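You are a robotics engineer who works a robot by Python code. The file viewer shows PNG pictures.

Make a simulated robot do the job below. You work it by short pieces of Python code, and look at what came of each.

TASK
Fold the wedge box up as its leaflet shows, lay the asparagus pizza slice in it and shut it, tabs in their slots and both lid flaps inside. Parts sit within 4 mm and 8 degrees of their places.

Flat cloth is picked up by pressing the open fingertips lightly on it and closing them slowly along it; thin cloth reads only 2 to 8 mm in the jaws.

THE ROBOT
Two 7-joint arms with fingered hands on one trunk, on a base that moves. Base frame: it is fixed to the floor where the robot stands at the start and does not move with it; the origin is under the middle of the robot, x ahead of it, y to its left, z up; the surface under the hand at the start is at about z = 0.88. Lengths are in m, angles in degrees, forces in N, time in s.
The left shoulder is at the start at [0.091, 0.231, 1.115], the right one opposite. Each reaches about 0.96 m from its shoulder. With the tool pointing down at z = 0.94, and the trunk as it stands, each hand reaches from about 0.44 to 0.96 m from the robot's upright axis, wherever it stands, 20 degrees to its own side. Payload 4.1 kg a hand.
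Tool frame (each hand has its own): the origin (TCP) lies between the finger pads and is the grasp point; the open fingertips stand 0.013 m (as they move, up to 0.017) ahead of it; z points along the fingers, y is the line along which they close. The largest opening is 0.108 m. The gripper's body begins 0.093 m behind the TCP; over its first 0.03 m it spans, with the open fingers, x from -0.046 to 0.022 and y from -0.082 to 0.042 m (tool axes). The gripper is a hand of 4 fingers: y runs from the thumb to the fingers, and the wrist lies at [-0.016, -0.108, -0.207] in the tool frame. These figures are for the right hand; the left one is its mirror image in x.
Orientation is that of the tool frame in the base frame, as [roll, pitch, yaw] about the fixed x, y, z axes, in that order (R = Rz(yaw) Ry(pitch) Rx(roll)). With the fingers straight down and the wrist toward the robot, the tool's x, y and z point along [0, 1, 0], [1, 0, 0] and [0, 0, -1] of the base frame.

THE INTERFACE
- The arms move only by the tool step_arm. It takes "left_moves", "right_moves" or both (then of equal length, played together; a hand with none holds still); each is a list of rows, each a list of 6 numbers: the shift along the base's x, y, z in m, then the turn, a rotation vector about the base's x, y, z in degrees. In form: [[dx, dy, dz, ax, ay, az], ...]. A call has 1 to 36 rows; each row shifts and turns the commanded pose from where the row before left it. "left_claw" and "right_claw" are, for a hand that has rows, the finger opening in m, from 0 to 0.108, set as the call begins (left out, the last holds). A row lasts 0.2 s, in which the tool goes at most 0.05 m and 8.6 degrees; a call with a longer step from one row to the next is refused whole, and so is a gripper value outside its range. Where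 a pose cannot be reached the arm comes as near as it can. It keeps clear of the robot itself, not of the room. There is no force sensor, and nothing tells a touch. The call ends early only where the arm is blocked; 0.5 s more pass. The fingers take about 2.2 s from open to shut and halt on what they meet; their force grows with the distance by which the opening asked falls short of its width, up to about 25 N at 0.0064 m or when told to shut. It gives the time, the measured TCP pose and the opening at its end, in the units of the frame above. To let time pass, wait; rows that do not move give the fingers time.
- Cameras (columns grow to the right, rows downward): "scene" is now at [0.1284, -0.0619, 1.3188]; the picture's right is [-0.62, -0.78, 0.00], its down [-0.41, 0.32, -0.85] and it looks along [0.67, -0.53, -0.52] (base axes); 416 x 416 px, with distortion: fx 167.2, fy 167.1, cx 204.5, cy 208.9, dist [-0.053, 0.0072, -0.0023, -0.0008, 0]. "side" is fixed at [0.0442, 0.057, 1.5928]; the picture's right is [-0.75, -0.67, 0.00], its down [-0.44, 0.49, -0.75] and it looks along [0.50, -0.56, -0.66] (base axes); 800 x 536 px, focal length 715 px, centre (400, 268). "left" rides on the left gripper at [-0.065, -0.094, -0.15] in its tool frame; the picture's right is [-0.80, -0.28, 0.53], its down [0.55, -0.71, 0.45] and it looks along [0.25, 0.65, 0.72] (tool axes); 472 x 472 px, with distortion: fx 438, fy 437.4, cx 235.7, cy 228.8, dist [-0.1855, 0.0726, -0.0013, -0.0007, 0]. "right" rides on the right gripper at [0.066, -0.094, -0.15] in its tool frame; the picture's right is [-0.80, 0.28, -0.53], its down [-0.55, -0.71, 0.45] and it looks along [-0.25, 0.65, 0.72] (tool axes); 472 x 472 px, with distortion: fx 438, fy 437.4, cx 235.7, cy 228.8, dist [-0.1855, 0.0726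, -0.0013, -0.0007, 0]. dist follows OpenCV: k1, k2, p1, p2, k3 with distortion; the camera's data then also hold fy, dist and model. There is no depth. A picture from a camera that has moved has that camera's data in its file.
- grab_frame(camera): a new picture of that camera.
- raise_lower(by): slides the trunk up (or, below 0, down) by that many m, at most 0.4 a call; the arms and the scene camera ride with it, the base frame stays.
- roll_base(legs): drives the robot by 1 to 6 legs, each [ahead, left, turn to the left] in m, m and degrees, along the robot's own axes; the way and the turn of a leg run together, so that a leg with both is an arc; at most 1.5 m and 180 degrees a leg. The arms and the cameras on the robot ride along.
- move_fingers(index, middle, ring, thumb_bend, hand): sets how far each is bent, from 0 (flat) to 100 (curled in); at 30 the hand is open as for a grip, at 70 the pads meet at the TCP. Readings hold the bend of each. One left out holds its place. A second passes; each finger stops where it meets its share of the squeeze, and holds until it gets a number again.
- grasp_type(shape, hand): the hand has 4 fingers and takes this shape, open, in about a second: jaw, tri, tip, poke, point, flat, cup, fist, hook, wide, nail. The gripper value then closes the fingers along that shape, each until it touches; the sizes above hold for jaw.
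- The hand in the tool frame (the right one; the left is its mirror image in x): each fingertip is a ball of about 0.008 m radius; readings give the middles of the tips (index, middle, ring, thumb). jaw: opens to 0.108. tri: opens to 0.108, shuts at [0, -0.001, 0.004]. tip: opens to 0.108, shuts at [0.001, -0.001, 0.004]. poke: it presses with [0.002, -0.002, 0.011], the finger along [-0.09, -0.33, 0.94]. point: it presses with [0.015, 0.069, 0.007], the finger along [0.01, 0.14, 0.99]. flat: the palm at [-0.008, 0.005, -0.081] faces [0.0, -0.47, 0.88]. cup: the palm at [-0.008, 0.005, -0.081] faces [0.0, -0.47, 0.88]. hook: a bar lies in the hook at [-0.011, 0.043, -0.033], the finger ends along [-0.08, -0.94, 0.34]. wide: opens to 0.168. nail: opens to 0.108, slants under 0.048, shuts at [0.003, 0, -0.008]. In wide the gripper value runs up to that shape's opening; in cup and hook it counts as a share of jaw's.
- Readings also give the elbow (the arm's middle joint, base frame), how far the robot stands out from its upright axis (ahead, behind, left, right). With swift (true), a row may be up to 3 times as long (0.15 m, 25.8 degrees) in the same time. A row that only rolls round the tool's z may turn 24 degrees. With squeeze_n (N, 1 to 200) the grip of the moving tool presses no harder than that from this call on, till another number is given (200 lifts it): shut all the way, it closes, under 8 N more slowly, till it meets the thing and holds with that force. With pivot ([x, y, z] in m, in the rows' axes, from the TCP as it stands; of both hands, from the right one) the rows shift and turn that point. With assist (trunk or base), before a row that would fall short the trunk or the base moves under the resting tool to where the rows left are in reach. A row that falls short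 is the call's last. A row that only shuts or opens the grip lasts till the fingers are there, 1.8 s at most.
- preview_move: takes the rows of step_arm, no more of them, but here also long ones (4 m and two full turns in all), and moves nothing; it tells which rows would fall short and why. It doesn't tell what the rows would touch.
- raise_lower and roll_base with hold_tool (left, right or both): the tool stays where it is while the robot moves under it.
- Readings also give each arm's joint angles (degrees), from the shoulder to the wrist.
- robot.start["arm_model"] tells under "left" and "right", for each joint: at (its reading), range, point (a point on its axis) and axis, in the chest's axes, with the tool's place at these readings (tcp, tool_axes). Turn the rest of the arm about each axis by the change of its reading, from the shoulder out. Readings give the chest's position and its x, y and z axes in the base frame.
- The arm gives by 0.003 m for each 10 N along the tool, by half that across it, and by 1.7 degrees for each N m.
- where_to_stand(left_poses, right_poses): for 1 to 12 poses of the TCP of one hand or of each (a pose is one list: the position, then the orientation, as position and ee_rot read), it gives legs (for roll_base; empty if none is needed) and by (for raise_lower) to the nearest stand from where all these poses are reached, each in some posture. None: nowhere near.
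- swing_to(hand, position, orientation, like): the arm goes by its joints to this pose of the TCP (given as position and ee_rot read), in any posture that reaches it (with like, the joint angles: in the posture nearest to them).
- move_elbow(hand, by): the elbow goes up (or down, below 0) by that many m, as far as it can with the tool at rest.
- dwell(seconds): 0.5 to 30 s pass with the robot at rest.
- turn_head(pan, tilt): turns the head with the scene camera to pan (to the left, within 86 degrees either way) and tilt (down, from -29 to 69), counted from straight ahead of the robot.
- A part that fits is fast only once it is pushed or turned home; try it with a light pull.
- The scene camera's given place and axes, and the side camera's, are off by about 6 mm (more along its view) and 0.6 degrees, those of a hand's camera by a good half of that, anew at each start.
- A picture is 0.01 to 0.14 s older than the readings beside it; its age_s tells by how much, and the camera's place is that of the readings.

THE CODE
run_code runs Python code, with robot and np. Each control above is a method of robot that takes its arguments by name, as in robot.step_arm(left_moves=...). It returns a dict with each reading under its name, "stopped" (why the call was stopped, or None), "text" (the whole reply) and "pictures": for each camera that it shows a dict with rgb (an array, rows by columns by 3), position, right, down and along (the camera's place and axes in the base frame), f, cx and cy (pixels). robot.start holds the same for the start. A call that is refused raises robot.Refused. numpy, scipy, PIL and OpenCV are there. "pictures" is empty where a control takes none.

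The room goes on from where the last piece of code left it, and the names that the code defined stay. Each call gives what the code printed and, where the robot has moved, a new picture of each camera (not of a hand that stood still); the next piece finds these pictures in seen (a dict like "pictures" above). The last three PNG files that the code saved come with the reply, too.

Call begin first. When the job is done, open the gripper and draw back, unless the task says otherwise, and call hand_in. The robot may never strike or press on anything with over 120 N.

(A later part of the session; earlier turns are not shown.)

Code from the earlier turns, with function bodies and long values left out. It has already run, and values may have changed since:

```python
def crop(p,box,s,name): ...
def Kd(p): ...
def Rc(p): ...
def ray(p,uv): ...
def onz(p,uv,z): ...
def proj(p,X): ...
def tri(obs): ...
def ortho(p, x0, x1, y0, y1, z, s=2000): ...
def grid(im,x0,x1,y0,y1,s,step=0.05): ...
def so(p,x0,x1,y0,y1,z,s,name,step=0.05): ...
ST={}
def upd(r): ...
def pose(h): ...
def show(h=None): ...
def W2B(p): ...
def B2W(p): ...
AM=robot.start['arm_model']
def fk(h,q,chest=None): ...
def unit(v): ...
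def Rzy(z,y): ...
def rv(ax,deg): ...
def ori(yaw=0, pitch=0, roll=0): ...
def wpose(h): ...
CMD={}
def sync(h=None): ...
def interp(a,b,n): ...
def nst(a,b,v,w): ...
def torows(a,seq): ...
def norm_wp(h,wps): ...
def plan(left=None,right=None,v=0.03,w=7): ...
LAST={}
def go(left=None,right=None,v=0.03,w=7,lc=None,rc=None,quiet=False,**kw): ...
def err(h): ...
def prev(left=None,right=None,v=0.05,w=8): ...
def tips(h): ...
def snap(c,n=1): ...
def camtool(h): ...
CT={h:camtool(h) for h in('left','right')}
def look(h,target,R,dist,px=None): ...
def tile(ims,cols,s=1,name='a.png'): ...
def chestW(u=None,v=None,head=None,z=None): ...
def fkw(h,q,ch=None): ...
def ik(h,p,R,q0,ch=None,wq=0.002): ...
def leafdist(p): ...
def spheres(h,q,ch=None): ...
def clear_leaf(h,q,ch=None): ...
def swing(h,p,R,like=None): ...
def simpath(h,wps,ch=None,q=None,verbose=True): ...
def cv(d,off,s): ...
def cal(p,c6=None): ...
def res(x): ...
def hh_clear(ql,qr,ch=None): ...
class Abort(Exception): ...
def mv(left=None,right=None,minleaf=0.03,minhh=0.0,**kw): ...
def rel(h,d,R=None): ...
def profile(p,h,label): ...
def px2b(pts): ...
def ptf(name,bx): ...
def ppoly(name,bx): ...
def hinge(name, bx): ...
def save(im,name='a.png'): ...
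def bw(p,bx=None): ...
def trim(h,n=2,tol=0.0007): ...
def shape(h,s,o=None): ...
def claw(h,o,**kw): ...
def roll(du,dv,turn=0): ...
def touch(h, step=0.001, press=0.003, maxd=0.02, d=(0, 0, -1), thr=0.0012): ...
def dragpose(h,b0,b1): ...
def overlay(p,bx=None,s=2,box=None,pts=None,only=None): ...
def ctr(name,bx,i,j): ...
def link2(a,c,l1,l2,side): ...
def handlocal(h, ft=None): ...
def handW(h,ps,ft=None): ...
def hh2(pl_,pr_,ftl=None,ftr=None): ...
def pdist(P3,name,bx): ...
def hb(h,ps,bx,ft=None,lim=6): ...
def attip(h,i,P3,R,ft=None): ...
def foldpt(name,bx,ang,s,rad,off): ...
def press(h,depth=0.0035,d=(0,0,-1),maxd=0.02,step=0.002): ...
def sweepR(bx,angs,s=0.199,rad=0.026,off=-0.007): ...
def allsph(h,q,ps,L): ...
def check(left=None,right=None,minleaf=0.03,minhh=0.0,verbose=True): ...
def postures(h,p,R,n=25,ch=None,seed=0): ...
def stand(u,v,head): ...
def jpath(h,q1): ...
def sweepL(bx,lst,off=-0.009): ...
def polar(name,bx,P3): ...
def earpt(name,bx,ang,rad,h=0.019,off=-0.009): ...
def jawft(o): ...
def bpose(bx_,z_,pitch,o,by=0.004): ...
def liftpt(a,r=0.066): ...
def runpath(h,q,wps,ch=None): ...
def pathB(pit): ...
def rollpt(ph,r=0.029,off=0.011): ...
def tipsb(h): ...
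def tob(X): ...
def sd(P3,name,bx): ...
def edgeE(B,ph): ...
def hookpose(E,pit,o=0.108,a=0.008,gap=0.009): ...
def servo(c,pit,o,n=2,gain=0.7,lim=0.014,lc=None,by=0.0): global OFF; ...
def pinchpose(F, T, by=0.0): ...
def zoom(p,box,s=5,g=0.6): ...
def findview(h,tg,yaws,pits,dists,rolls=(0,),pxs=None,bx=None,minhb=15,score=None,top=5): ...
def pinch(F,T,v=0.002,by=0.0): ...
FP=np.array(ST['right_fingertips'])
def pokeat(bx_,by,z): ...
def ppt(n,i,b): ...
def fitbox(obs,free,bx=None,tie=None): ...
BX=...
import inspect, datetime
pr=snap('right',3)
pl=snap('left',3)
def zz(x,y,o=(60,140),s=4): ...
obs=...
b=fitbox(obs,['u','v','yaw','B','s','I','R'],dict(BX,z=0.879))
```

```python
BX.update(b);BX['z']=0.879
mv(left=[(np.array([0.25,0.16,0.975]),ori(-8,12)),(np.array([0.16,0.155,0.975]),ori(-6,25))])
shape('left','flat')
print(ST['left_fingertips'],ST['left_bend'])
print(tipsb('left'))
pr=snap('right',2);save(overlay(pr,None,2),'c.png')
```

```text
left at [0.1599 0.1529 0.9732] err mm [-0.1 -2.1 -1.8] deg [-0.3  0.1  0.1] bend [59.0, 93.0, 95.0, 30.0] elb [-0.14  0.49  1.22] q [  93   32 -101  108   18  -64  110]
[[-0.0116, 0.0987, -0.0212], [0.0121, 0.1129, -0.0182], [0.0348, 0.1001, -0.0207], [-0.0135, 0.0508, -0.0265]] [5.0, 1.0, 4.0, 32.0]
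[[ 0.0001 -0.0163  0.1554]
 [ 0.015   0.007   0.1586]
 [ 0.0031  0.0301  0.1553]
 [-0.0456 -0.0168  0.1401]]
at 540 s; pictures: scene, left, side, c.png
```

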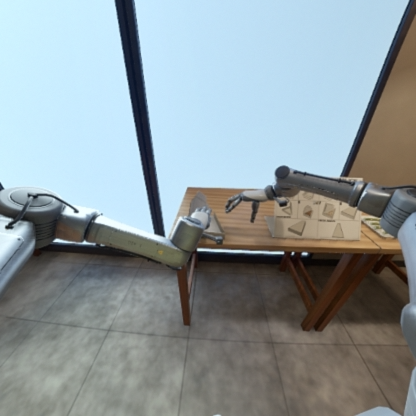

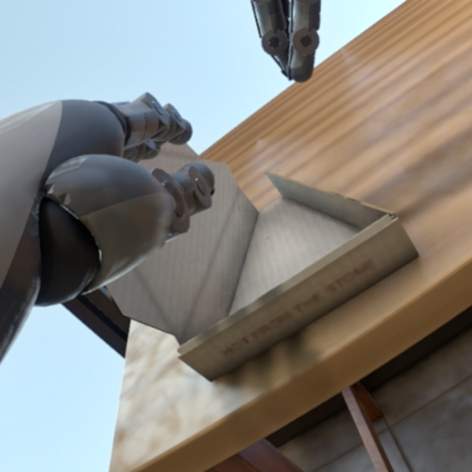

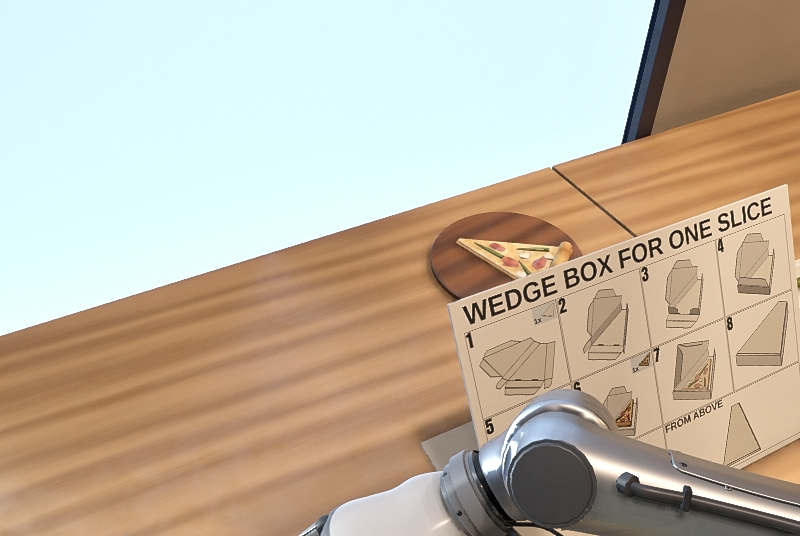

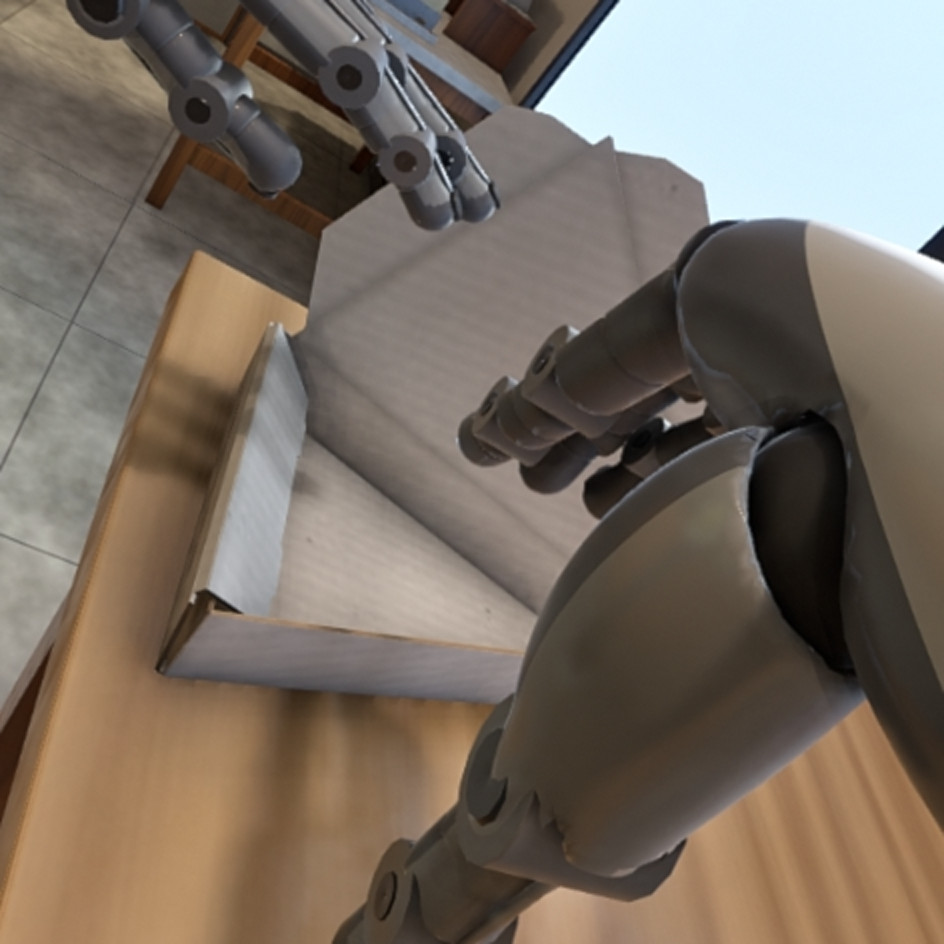

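```python
upd(robot.dwell(seconds=0.6));print(ST['left_fingertips'],ST['left_bend'])
pr=snap('right',2)
def ontool(p,uv,h,x):
    P,R=wpose(h);c=cal(p);X=onz(c,uv,0.5);X=np.array(X).reshape(-1)[:3];d=unit(X-c['position'])
    if d@c['along']<0:d=-d
    o=R.inv().apply(c['position']-P);dd=R.inv().apply(d);return o+dd*(x-o[0])/dd[0]
for n,uv,x in (('pip',(347/2,75/2),-0.0195),('dip',(405/2,162/2),-0.0195),('tip',(433/2,210/2),-0.0116),('tip_th',(277/2,168/2),-0.0135),('ip',(198/2,110/2),-0.02)):
    print(n,ontool(pr,uv,'left',x).round(4))
S,N=handW('left',wpose('left'));Sl,_=handlocal('left')
for s_,n in zip(Sl,N):
    if n[0] in 'ft':print(n,s_.round(4))
save(overlay(pr,None,3,(0,0,300,200),pts=S[[n[0] in 'ft' for n in N],:3]),'c.png')
```

```text
[[-0.0126, 0.1042, -0.0272], [0.012, 0.1155, -0.0213], [0.0348, 0.1047, -0.0259], [-0.0132, 0.053, -0.03]] [0.0, 0.0, 0.0, 30.0]
pip [-0.0195  0.0676 -0.0562]
dip [-0.0195  0.0871 -0.0351]
tip [-0.0116  0.0978 -0.0197]
tip_th [-0.0135  0.0507 -0.0247]
ip [-0.02    0.0281 -0.0398]
f0p [-0.009   0.033  -0.087   0.0095]
f0p [-0.0094  0.0419 -0.0821  0.0095]
f0p [-0.0098  0.0509 -0.0772  0.0095]
f0p [-0.0102  0.0598 -0.0723  0.0095]
f0p [-0.0105  0.0688 -0.0674  0.0095]
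f0p [-0.0109  0.0777 -0.0625  0.0095]
f0m [-0.0109  0.0777 -0.0625  0.009 ]
f0m [-0.0113  0.0855 -0.0568  0.009 ]
f0m [-0.0116  0.0933 -0.0511  0.009 ]
f0m [-0.012   0.1011 -0.0454  0.009 ]
f0d [-0.012   0.1011 -0.0454  0.008 ]
f0d [-0.0122  0.1021 -0.0394  0.008 ]
f0d [-0.0124  0.1032 -0.0333  0.008 ]
f0tip [-0.0126  0.1042 -0.0272  0.008 ]
f1p [ 0.012   0.036  -0.09    0.0095]
f1p [ 0.012   0.0462 -0.0845  0.0095]
f1p [ 0.012   0.0564 -0.079   0.0095]
f1p [ 0.012   0.0666 -0.0734  0.0095]
f1p [ 0.012   0.0768 -0.0679  0.0095]
f1p [ 0.012   0.087  -0.0624  0.0095]
f1m [ 0.012   0.087  -0.0624  0.009 ]
f1m [ 0.012   0.0944 -0.0552  0.009 ]
f1m [ 0.012   0.1019 -0.048   0.009 ]
f1m [ 0.012   0.1093 -0.0408  0.009 ]
f1d [ 0.012   0.1093 -0.0408  0.008 ]
f1d [ 0.012   0.1114 -0.0343  0.008 ]
f1d [ 0.012   0.1134 -0.0278  0.008 ]
f1tip [ 0.012   0.1155 -0.0213  0.008 ]
f2p [ 0.034   0.03   -0.093   0.0095]
f2p [ 0.0341  0.0399 -0.0877  0.0095]
f2p [ 0.0342  0.0498 -0.0825  0.0095]
f2p [ 0.0343  0.0597 -0.0772  0.0095]
f2p [ 0.0343  0.0696 -0.072   0.0095]
f2p [ 0.0344  0.0794 -0.0667  0.0095]
f2m [ 0.0344  0.0794 -0.0667  0.009 ]
f2m [ 0.0345  0.0872 -0.0599  0.009 ]
f2m [ 0.0346  0.095  -0.0531  0.009 ]
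f2m [ 0.0347  0.1028 -0.0463  0.009 ]
f2d [ 0.0347  0.1028 -0.0463  0.008 ]
f2d [ 0.0347  0.1034 -0.0395  0.008 ]
f2d [ 0.0348  0.1041 -0.0327  0.008 ]
f2tip [ 0.0348  0.1047 -0.0259  0.008 ]
tp [-0.004 -0.033 -0.107  0.015]
tp [-0.0049 -0.0249 -0.0996  0.015 ]
tp [-0.0057 -0.0169 -0.0921  0.015 ]
tp [-0.0066 -0.0088 -0.0847  0.015 ]
tp [-0.0075 -0.0007 -0.0773  0.015 ]
tp [-0.0084  0.0073 -0.0699  0.015 ]
tm [-0.0084  0.0073 -0.0699  0.01  ]
tm [-0.0093  0.0158 -0.0614  0.01  ]
tm [-0.0103  0.0243 -0.053   0.01  ]
tm [-0.0112  0.0328 -0.0445  0.01  ]
td [-0.0112  0.0328 -0.0445  0.009 ]
td [-0.0119  0.0395 -0.0397  0.009 ]
td [-0.0125  0.0463 -0.0348  0.009 ]
ttip [-0.0132  0.053  -0.03    0.008 ]
at 541 s; pictures: scene, left, side, c.png
```

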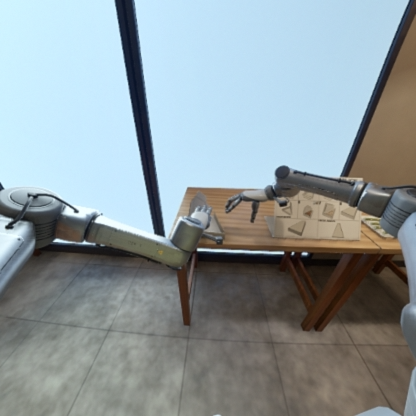

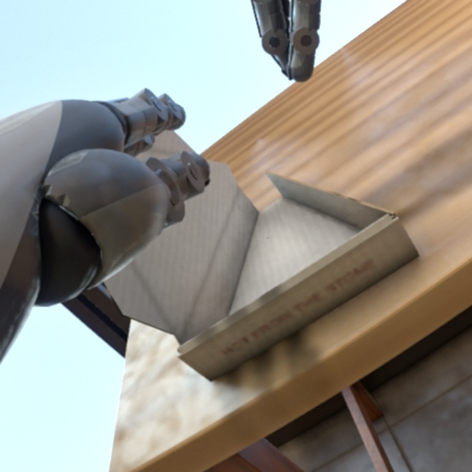

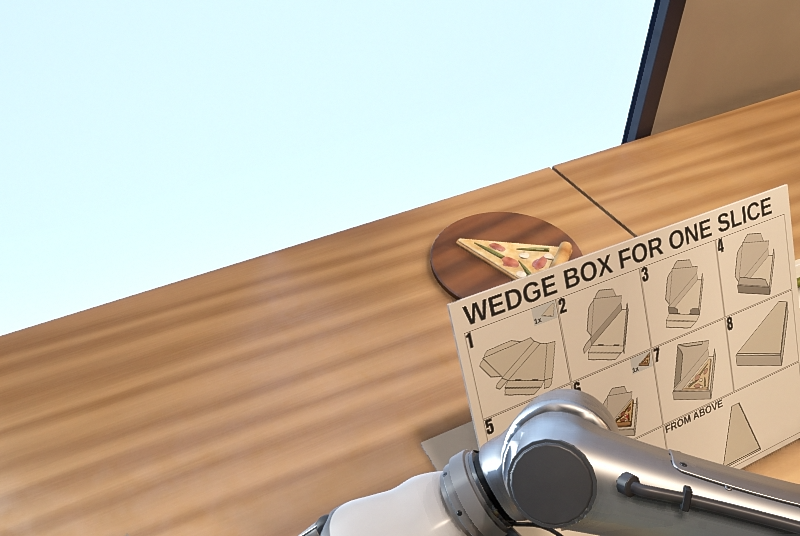

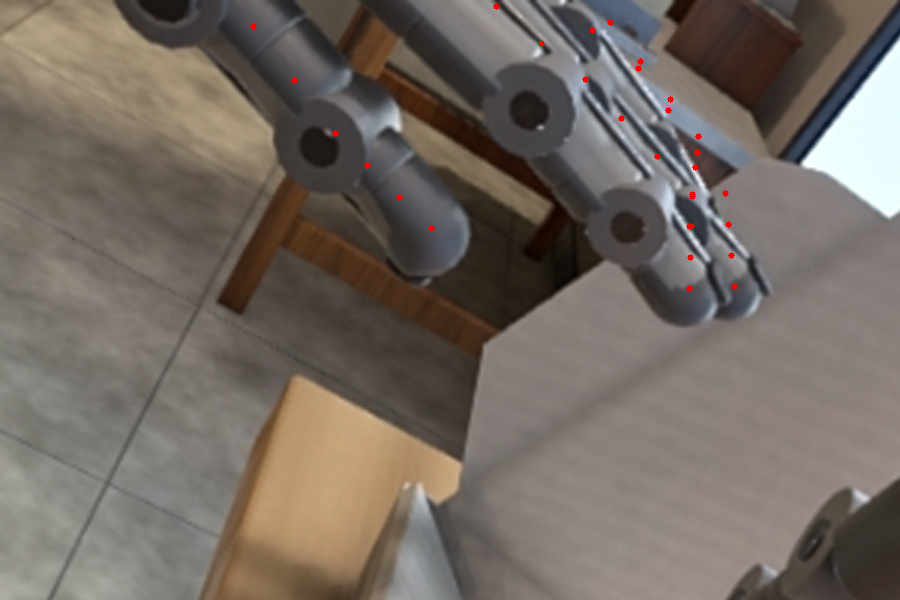

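```python
def flatpose(bx,z,slope=12,by=0.0,a=0.029):
    R=ori(BX['yaw'],41-slope);c=np.array([0.011,a*0.755+0.0804*0.656,a*0.656-0.0804*0.755])
    return bw([bx,by,z])-R.apply(c),R
P1=flatpose(-0.012,0.075);P2=flatpose(-0.007,0.052)
print(P1[0],P2[0],hb('left',P2,BX),hh2(P2,wpose('right')))
print(check(left=[P1,P2]))
print(tob(P2[0]+P2[1].apply(ST['left_fingertips'])))
```

```text
[0.1819 0.1431 0.8814] [0.1869 0.1427 0.8584] {} (79, 'f0m', 'f0tip')
check ok leaf 0.297 hh 0.057 ik 0.0 {'left': [81, 22, -106, 92, 2, -63, 117]} 
True
[[ 0.0259 -0.0236  0.0537]
 [ 0.0386  0.001   0.054 ]
 [ 0.0269  0.0238  0.0528]
 [-0.0203 -0.0242  0.0313]]
at 541 s; pictures: scene, side
```

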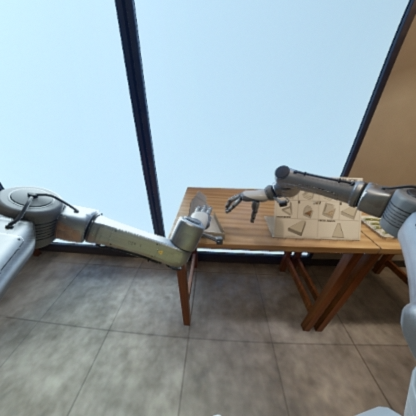

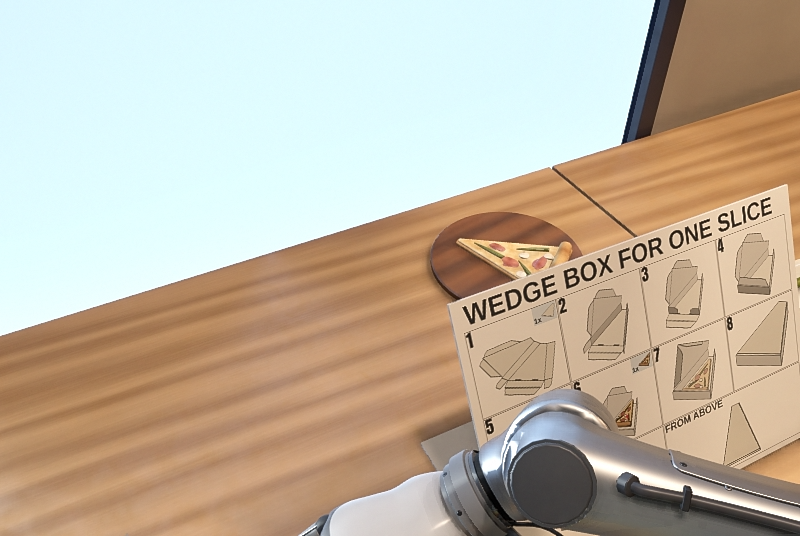

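```python
print(AM['left']['range'],AM['right']['range'])
mv(left=[P1,P2]);trim('left')
print(tipsb('left'))
c=wpose('right');print(tob(c[0]+c[1].apply(CT['right'][0])))
tg=bw([0.008,-0.06,0.02])
V=findview('right',tg,range(40,111,10),range(0,61,10),(0.13,0.15,0.17,0.2),rolls=(-15,0,15),pxs=[(127,220),(90,260),(100,330),(100,150)],minhb=12,score=lambda c:-np.linalg.norm(tob(c)-[0.035,-0.16,0.11]),top=8)
```

```text
[[-66.0, 170.0], [-23.0, 147.0], [-147.0, 147.0], [2.0, 144.0], [-164.0, 164.0], [-115.0, 115.0], [-172.0, 172.0]] [[-66.0, 170.0], [-23.0, 147.0], [-147.0, 147.0], [2.0, 144.0], [-164.0, 164.0], [-115.0, 115.0], [-172.0, 172.0]]
left at [0.1858 0.1416 0.8561] err mm [-1.1 -1.1 -2.3] deg [-0.2  0.1  0.4] bend [0.0, 0.0, 0.0, 30.0] elb [-0.13  0.46  1.12] q [  82   22 -106   93    3  -64  117]
[[ 0.0265 -0.0223  0.055 ]
 [ 0.0391  0.0024  0.0556]
 [ 0.0274  0.0251  0.0545]
 [-0.0195 -0.0229  0.0324]]
[-0.0584 -0.2695  0.2338]
(np.float64(-0.07855013945148971), 90, 0, -15, 0.2, (100, 150), array([-0.0041, -0.1909,  0.1707]))
(np.float64(-0.09409306266532266), 70, 20, 0, 0.2, (90, 260), array([-0.0372, -0.2031,  0.1522]))
(np.float64(-0.09490352011446578), 70, 10, 0, 0.2, (90, 260), array([-0.0303, -0.1788,  0.1763]))
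(np.float64(-0.10360537221455757), 60, 0, 15, 0.2, (100, 330), array([-0.0025, -0.1377,  0.204 ]))
(np.float64(-0.1050270928369288), 50, 20, 15, 0.2, (100, 330), array([-0.0501, -0.182 ,  0.1674]))
(np.float64(-0.11028511317021732), 60, 20, 0, 0.2, (90, 260), array([-0.0614, -0.193 ,  0.1522]))
(np.float64(-0.1191731766050668), 60, 10, -15, 0.17, (90, 260), array([-0.0757, -0.136 ,  0.1469]))
(np.float64(-0.1204887038337054), 40, 20, 15, 0.2, (100, 330), array([-0.0705, -0.1701,  0.1674]))
at 544 s; pictures: scene, left, side
```

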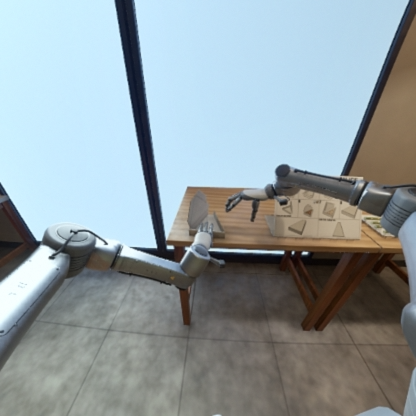

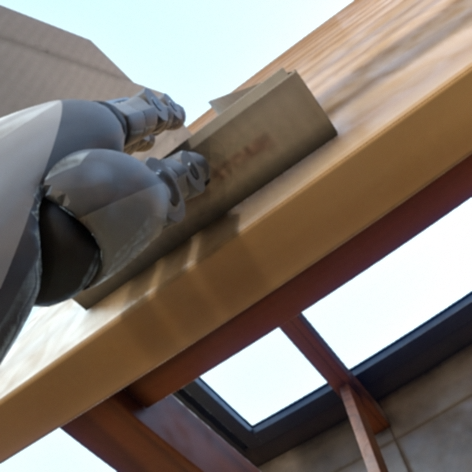

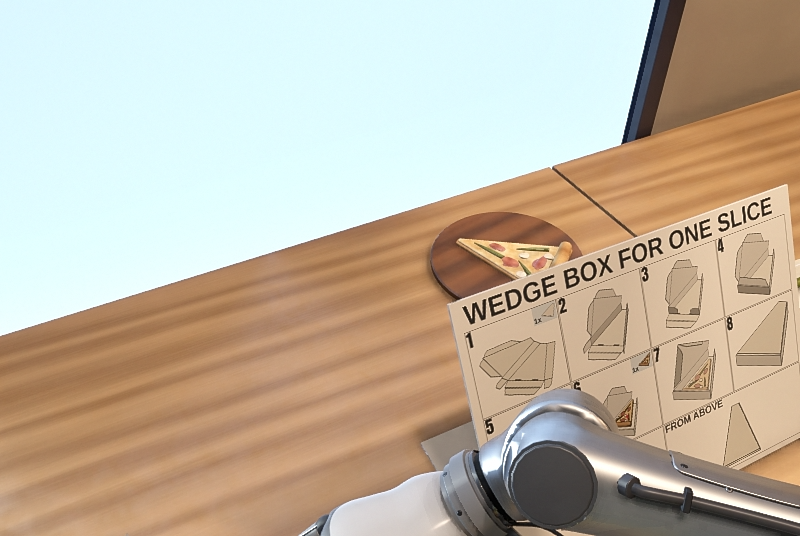

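```python
ps=V[0][7];print(ps[0],hb('right',ps,BX,lim=25),hh2(wpose('left'),ps))
mid=(ps[0]+[0,-0.01,0.03],ps[1])
mv(right=[mid,ps],minhh=0.005)
pr=snap('right',2);save(overlay(pr,BX,2,only=['base','B','s','I','R']),'c.png')
```

```text
[0.3236 0.0525 0.9209] {'R': {'f0tip': 14, 'f1tip': 14, 'f2tip': 15}} (31, 'f1tip', 'f0m')
right at [0.3238 0.0521 0.9204] err mm [ 0.2 -0.4 -0.5] deg [-0.   0.1  0.3] bend [31.0, 30.0, 30.0, 31.0] elb [-0.01 -0.22  1.19] q [ 81  52 -81  68 119 -48 -60]
at 546 s; pictures: scene, right, side, c.png
```

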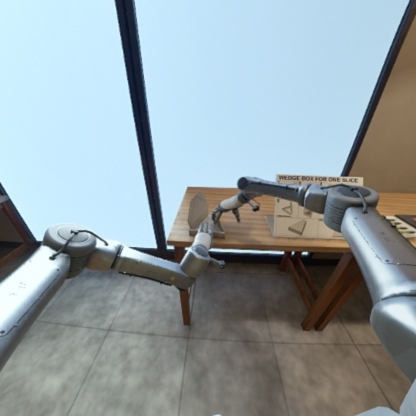

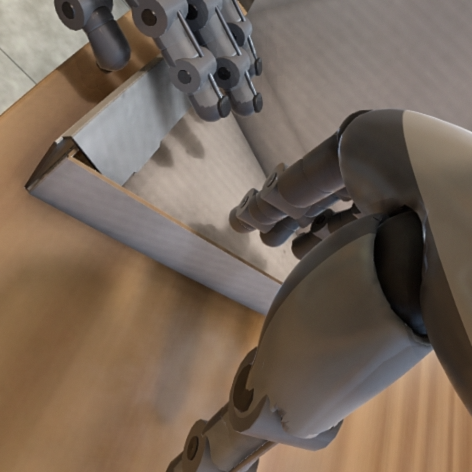

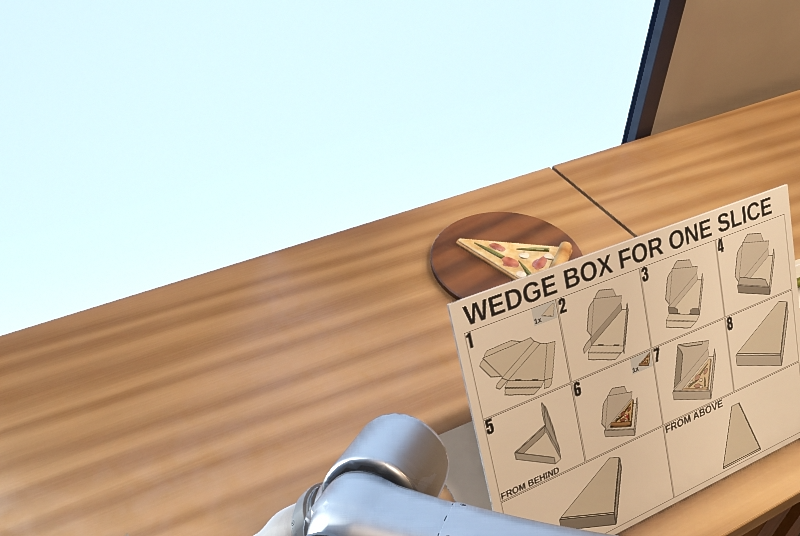

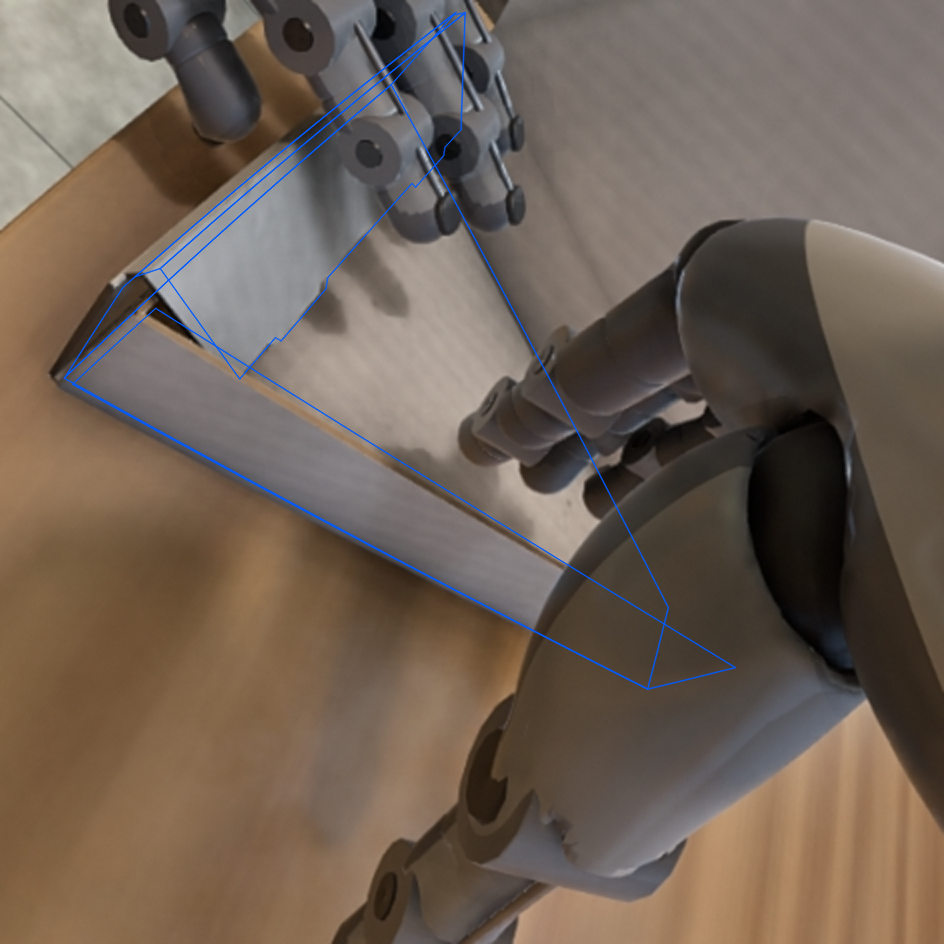

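```python
def fstep(bx,z,slope=12,box=(10,0,230,220),s=2,**kw):
    go(left=flatpose(bx,z,slope,**kw),v=0.002,w=2,quiet=True);upd(robot.dwell(seconds=0.5))
    p,R=wpose('left');c=np.array([0.011,0.029*0.755+0.0804*0.656,0.029*0.656-0.0804*0.755])
    print('cmd',bx,z,'contact',tob(p+R.apply(c)).round(4),'rot',np.degrees((R*CMD['left'][1].inv()).as_rotvec()).round(1),'bend',ST['left_bend'],'tips',tipsb('left')[:,[0,2]].round(4).tolist())
    q=snap('right',1);LAST['p']=q;return zoom(q,box,s,0.7)
ims=[fstep(*x) for x in ((-0.006,0.046),(-0.006,0.043),(-0.005,0.040),(-0.003,0.037),(-0.001,0.034),(0.001,0.031))]
tile(ims,3,1,'c.png')
```

```text
cmd -0.006 0.046 contact [-0.0059 -0.0002  0.0461] rot [ 0.4 -0.3  0.2] bend [0.0, 0.0, 0.0, 30.0] tips [[0.027, 0.0478], [0.0397, 0.0484], [0.0279, 0.0473], [-0.019, 0.0252]]
cmd -0.006 0.043 contact [-0.0065  0.0008  0.0446] rot [ 0.4 -0.3  0.2] bend [0.0, 0.0, 0.0, 30.0] tips [[0.0264, 0.0463], [0.0391, 0.0469], [0.0273, 0.0458], [-0.0196, 0.0237]]
cmd -0.005 0.04 contact [-0.0053  0.0007  0.04  ] rot [ 0.3 -0.3  0.1] bend [0.0, 0.0, 0.0, 30.0] tips [[0.0287, 0.0419], [0.0403, 0.0423], [0.0286, 0.0411], [-0.0184, 0.0191]]
cmd -0.003 0.037 contact [-0.0043  0.0009  0.0396] rot [ 0.4 -0.4  0.3] bend [1.0, 0.0, 0.0, 30.0] tips [[0.0277, 0.0401], [0.0413, 0.0419], [0.0301, 0.0422], [-0.0172, 0.0187]]
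cmd -0.001 0.034 contact [-0.0025 -0.0005  0.0382] rot [ 0.2 -1.   0.1] bend [0.0, 0.0, 0.0, 30.0] tips [[0.0315, 0.0398], [0.0431, 0.041], [0.0329, 0.041], [-0.0153, 0.0171]]
cmd 0.001 0.031 contact [0.001  0.0001 0.0381] rot [ 0.1 -1.2  0.3] bend [0.0, 0.0, 1.0, 30.0] tips [[0.034, 0.0402], [0.0465, 0.041], [0.0353, 0.0399], [-0.0117, 0.017]]
at 554 s; pictures: scene, left, side, c.png
```

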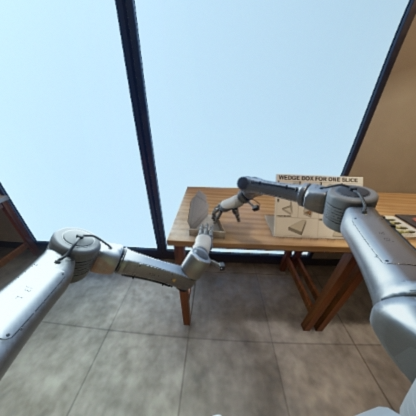

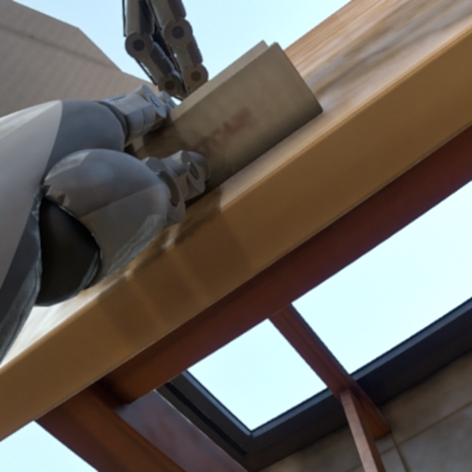

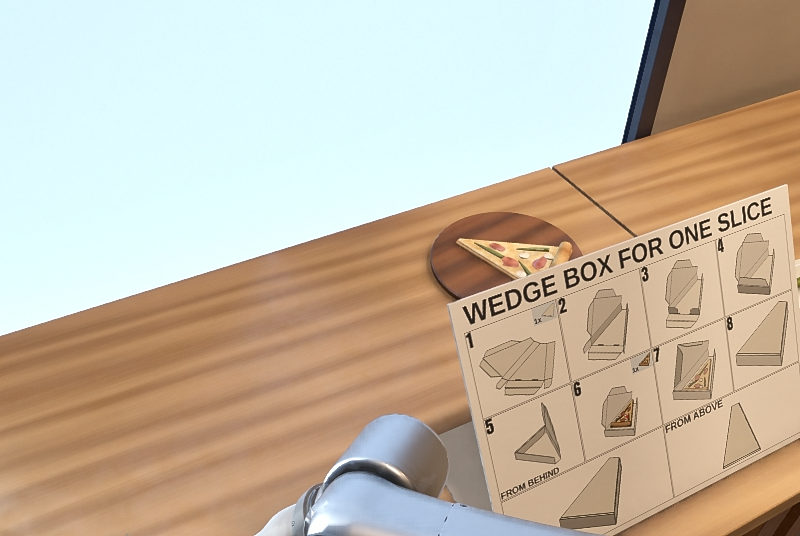

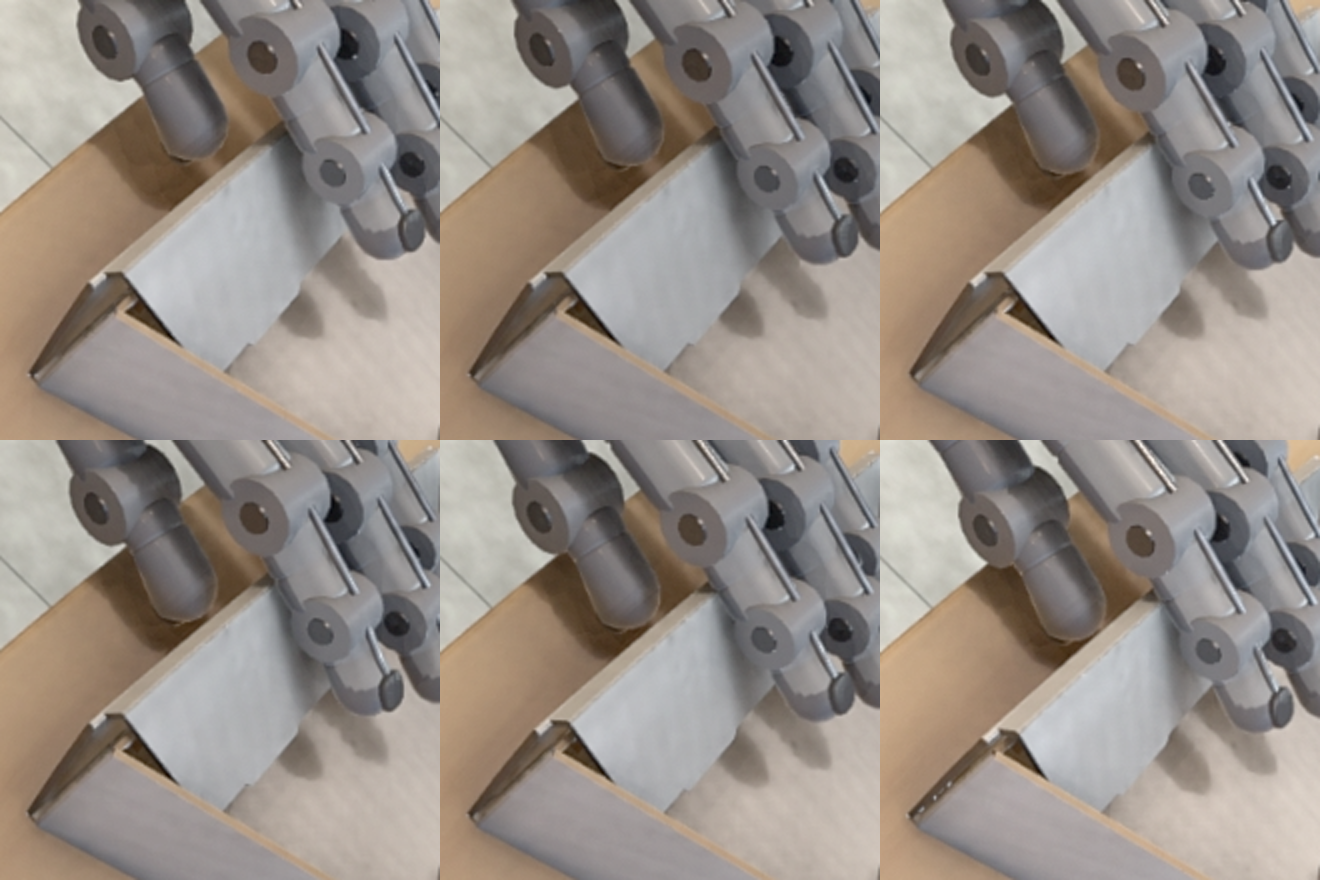

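```python
ims=[fstep(*x,box=(10,60,180,220),s=4) for x in ((0.002,0.028),(0.002,0.025))]
tile(ims,2,1,'c.png')
```

```text
cmd 0.002 0.028 contact [0.0022 0.0009 0.0379] rot [ 0.3 -1.5  0.3] bend [0.0, 0.0, 0.0, 30.0] tips [[0.0355, 0.0416], [0.047, 0.0399], [0.0361, 0.0413], [-0.0104, 0.0167]]
cmd 0.002 0.025 contact [0.0016 0.0005 0.0374] rot [ 0.1 -1.9  0.1] bend [0.0, 0.0, 1.0, 30.0] tips [[0.0346, 0.0412], [0.0474, 0.0406], [0.0356, 0.0386], [-0.0109, 0.0162]]
at 557 s; pictures: scene, left, side, c.png
```

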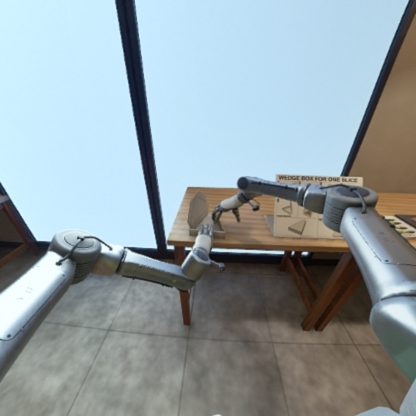

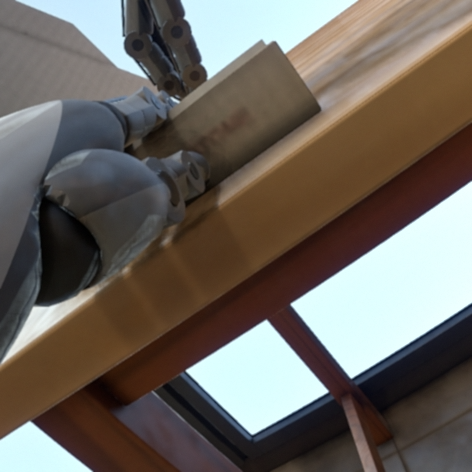

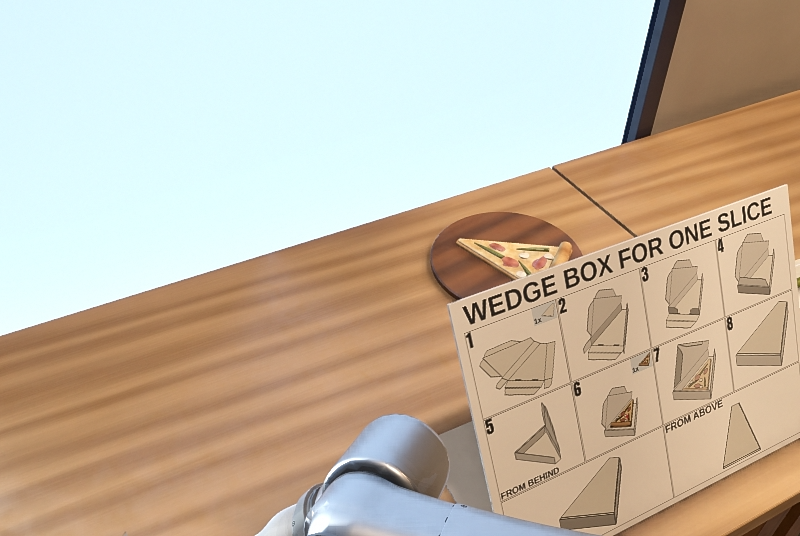

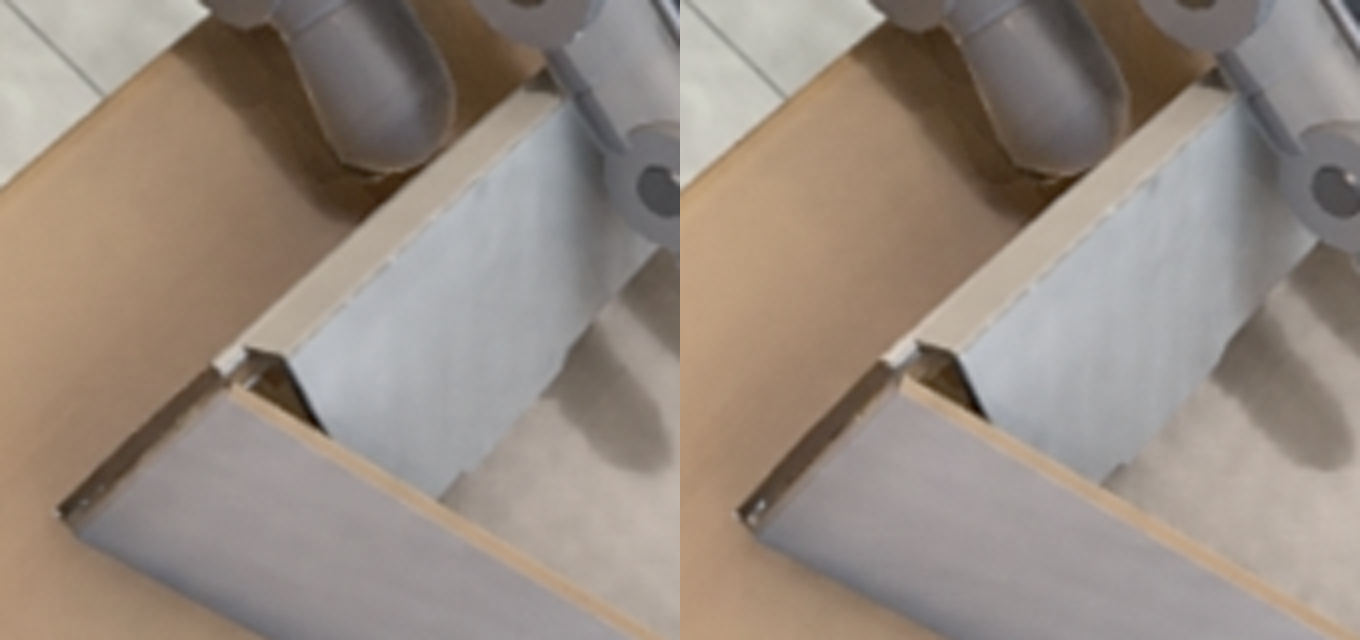

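```python
p=LAST['p'];Z4=lambda x,y:zz(x,y,(10,60),4)
obs=[(p,'base',1,Z4(66,520)),(p,'I','o1',Z4(280,355)),(p,'B','o2',Z4(205,360)),(p,'I','o4',Z4(448,467)),(p,'I','o5',Z4(540,365)),(p,'R',2,Z4(228,380))]
b=fitbox(obs,['u','v','B','s','I','R'])
print((ppoly('I',b)-bw([0,0,0],b)).round(4)[[1,2,4,5]])
save(overlay(p,b,5,(10,60,180,220),only=['base','B','s','I','R','sl2']),'c.png')
```

```text
{'u': 0.2375, 'v': 0.1473, 'B': 89.3743, 's': 35.4983, 'I': 109.4056, 'R': 95.3986} res [-3.2  0.9  5.   0.3 -4.   0.4  0.5 -1.2  0.8 -1.9  1.4  0.6]
[[-0.0031 -0.0807  0.0406]
 [ 0.0176 -0.0703  0.0128]
 [ 0.0201 -0.0529  0.0111]
 [ 0.0217 -0.0302  0.0111]]
at 557 s; pictures: c.png
```

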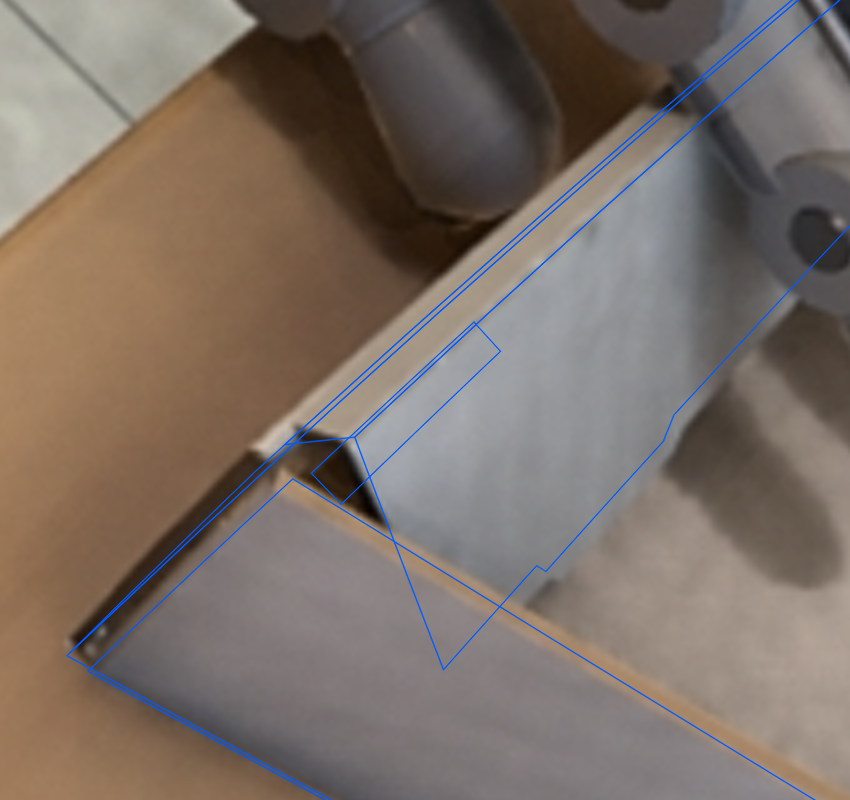

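```python
im=fstep(0.002,0.031,box=(10,60,180,220),s=4)
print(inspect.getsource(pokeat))
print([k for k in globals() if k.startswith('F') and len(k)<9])
for k in ('FN','FP','FT_HOOK','FJ'):
    if k in globals(): print(k,globals()[k])
save(im,'c.png')
```

```text
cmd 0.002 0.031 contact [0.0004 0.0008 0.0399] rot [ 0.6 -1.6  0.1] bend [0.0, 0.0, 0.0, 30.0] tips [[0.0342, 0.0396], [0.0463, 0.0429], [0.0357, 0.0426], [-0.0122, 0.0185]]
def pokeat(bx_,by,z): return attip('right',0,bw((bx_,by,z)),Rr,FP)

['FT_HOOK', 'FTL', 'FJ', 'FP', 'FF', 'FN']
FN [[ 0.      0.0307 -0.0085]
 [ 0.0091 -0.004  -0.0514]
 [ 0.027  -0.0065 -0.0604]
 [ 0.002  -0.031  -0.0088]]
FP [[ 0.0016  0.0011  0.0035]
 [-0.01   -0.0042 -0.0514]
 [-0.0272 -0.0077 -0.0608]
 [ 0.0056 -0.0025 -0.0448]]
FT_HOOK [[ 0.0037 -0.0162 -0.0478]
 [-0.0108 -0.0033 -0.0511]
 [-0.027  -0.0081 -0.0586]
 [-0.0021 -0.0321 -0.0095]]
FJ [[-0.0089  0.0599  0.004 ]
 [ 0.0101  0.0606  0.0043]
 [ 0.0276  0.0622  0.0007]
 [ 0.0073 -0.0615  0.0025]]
at 558 s; pictures: scene, left, side, c.png
```

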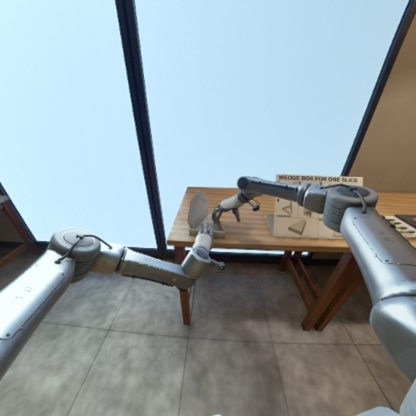

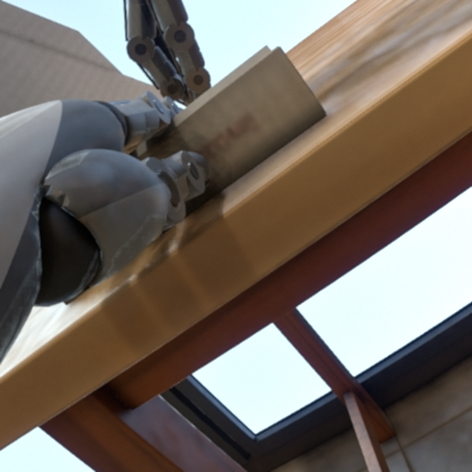

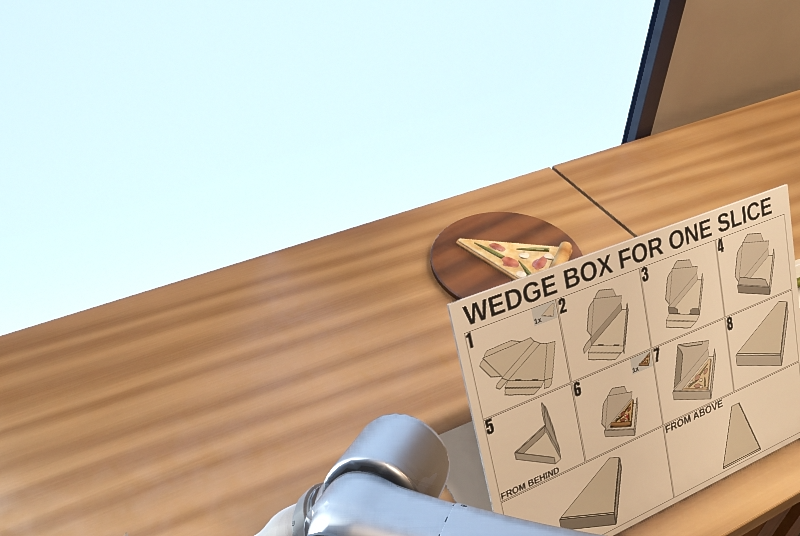

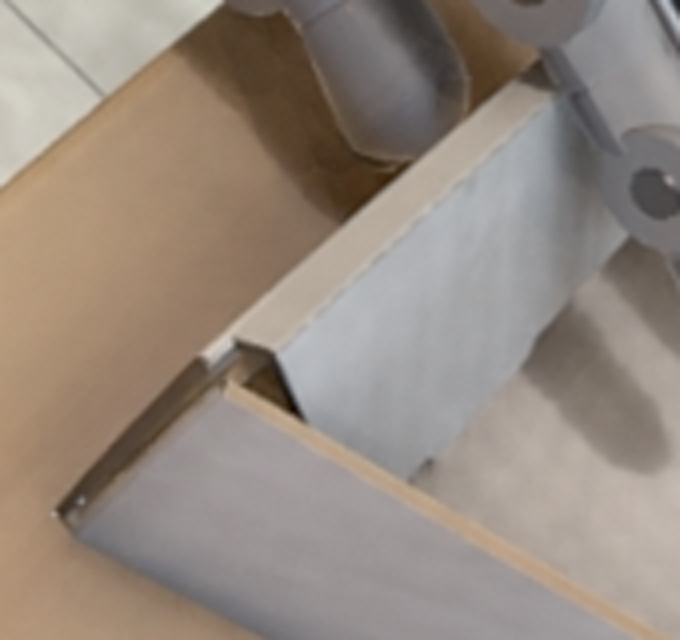

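```python
src=inspect.getsource(handlocal).replace("pip=link2(mcp,ft[i],l1,l2,1);dip=link2(pip,ft[i],0.029+0.002*(i>0),0.0185+0.002*(i>0),1)",
"pip=link2(mcp,ft[i],l1,l2,1);dip=link2(pip,ft[i],0.029+0.002*(i>0),0.0185+0.002*(i>0),1)\n        if ft[i][1]>0.095: pip=mcp+(ft[i]-mcp)*0.5;dip=mcp+(ft[i]-mcp)*0.8")
exec(src)
BX.update(u=0.238,v=0.1485,B=88,s=60,I=86,R=93)
Bt=dict(BX,B=90,s=90,I=90)
q0=np.array(ST['right_joint angles'],float)
for y in (15,30,45,60,75,90):
  for pit in (-10,0,10,20):
    for ro in (-20,-10,0):
      R=ori(y,pit,ro);a=attip('right',0,bw((0.040,-0.052,0.014)),R,FP);c=attip('right',0,bw((0.013,-0.052,0.014)),R,FP)
      q,e1,e2=ik('right',*c,q0)
      h1=min(hh2(wpose('left'),a,None,FP),hh2(wpose('left'),c,None,FP))
      if h1[0]>8 and e1<0.5: print(y,pit,ro,h1,hb('right',c,Bt,FP,lim=3),np.round(q).astype(int),round(clear_leaf('right',q),3))
```

```text
at 558 s; pictures: none, as the robot has not moved
```

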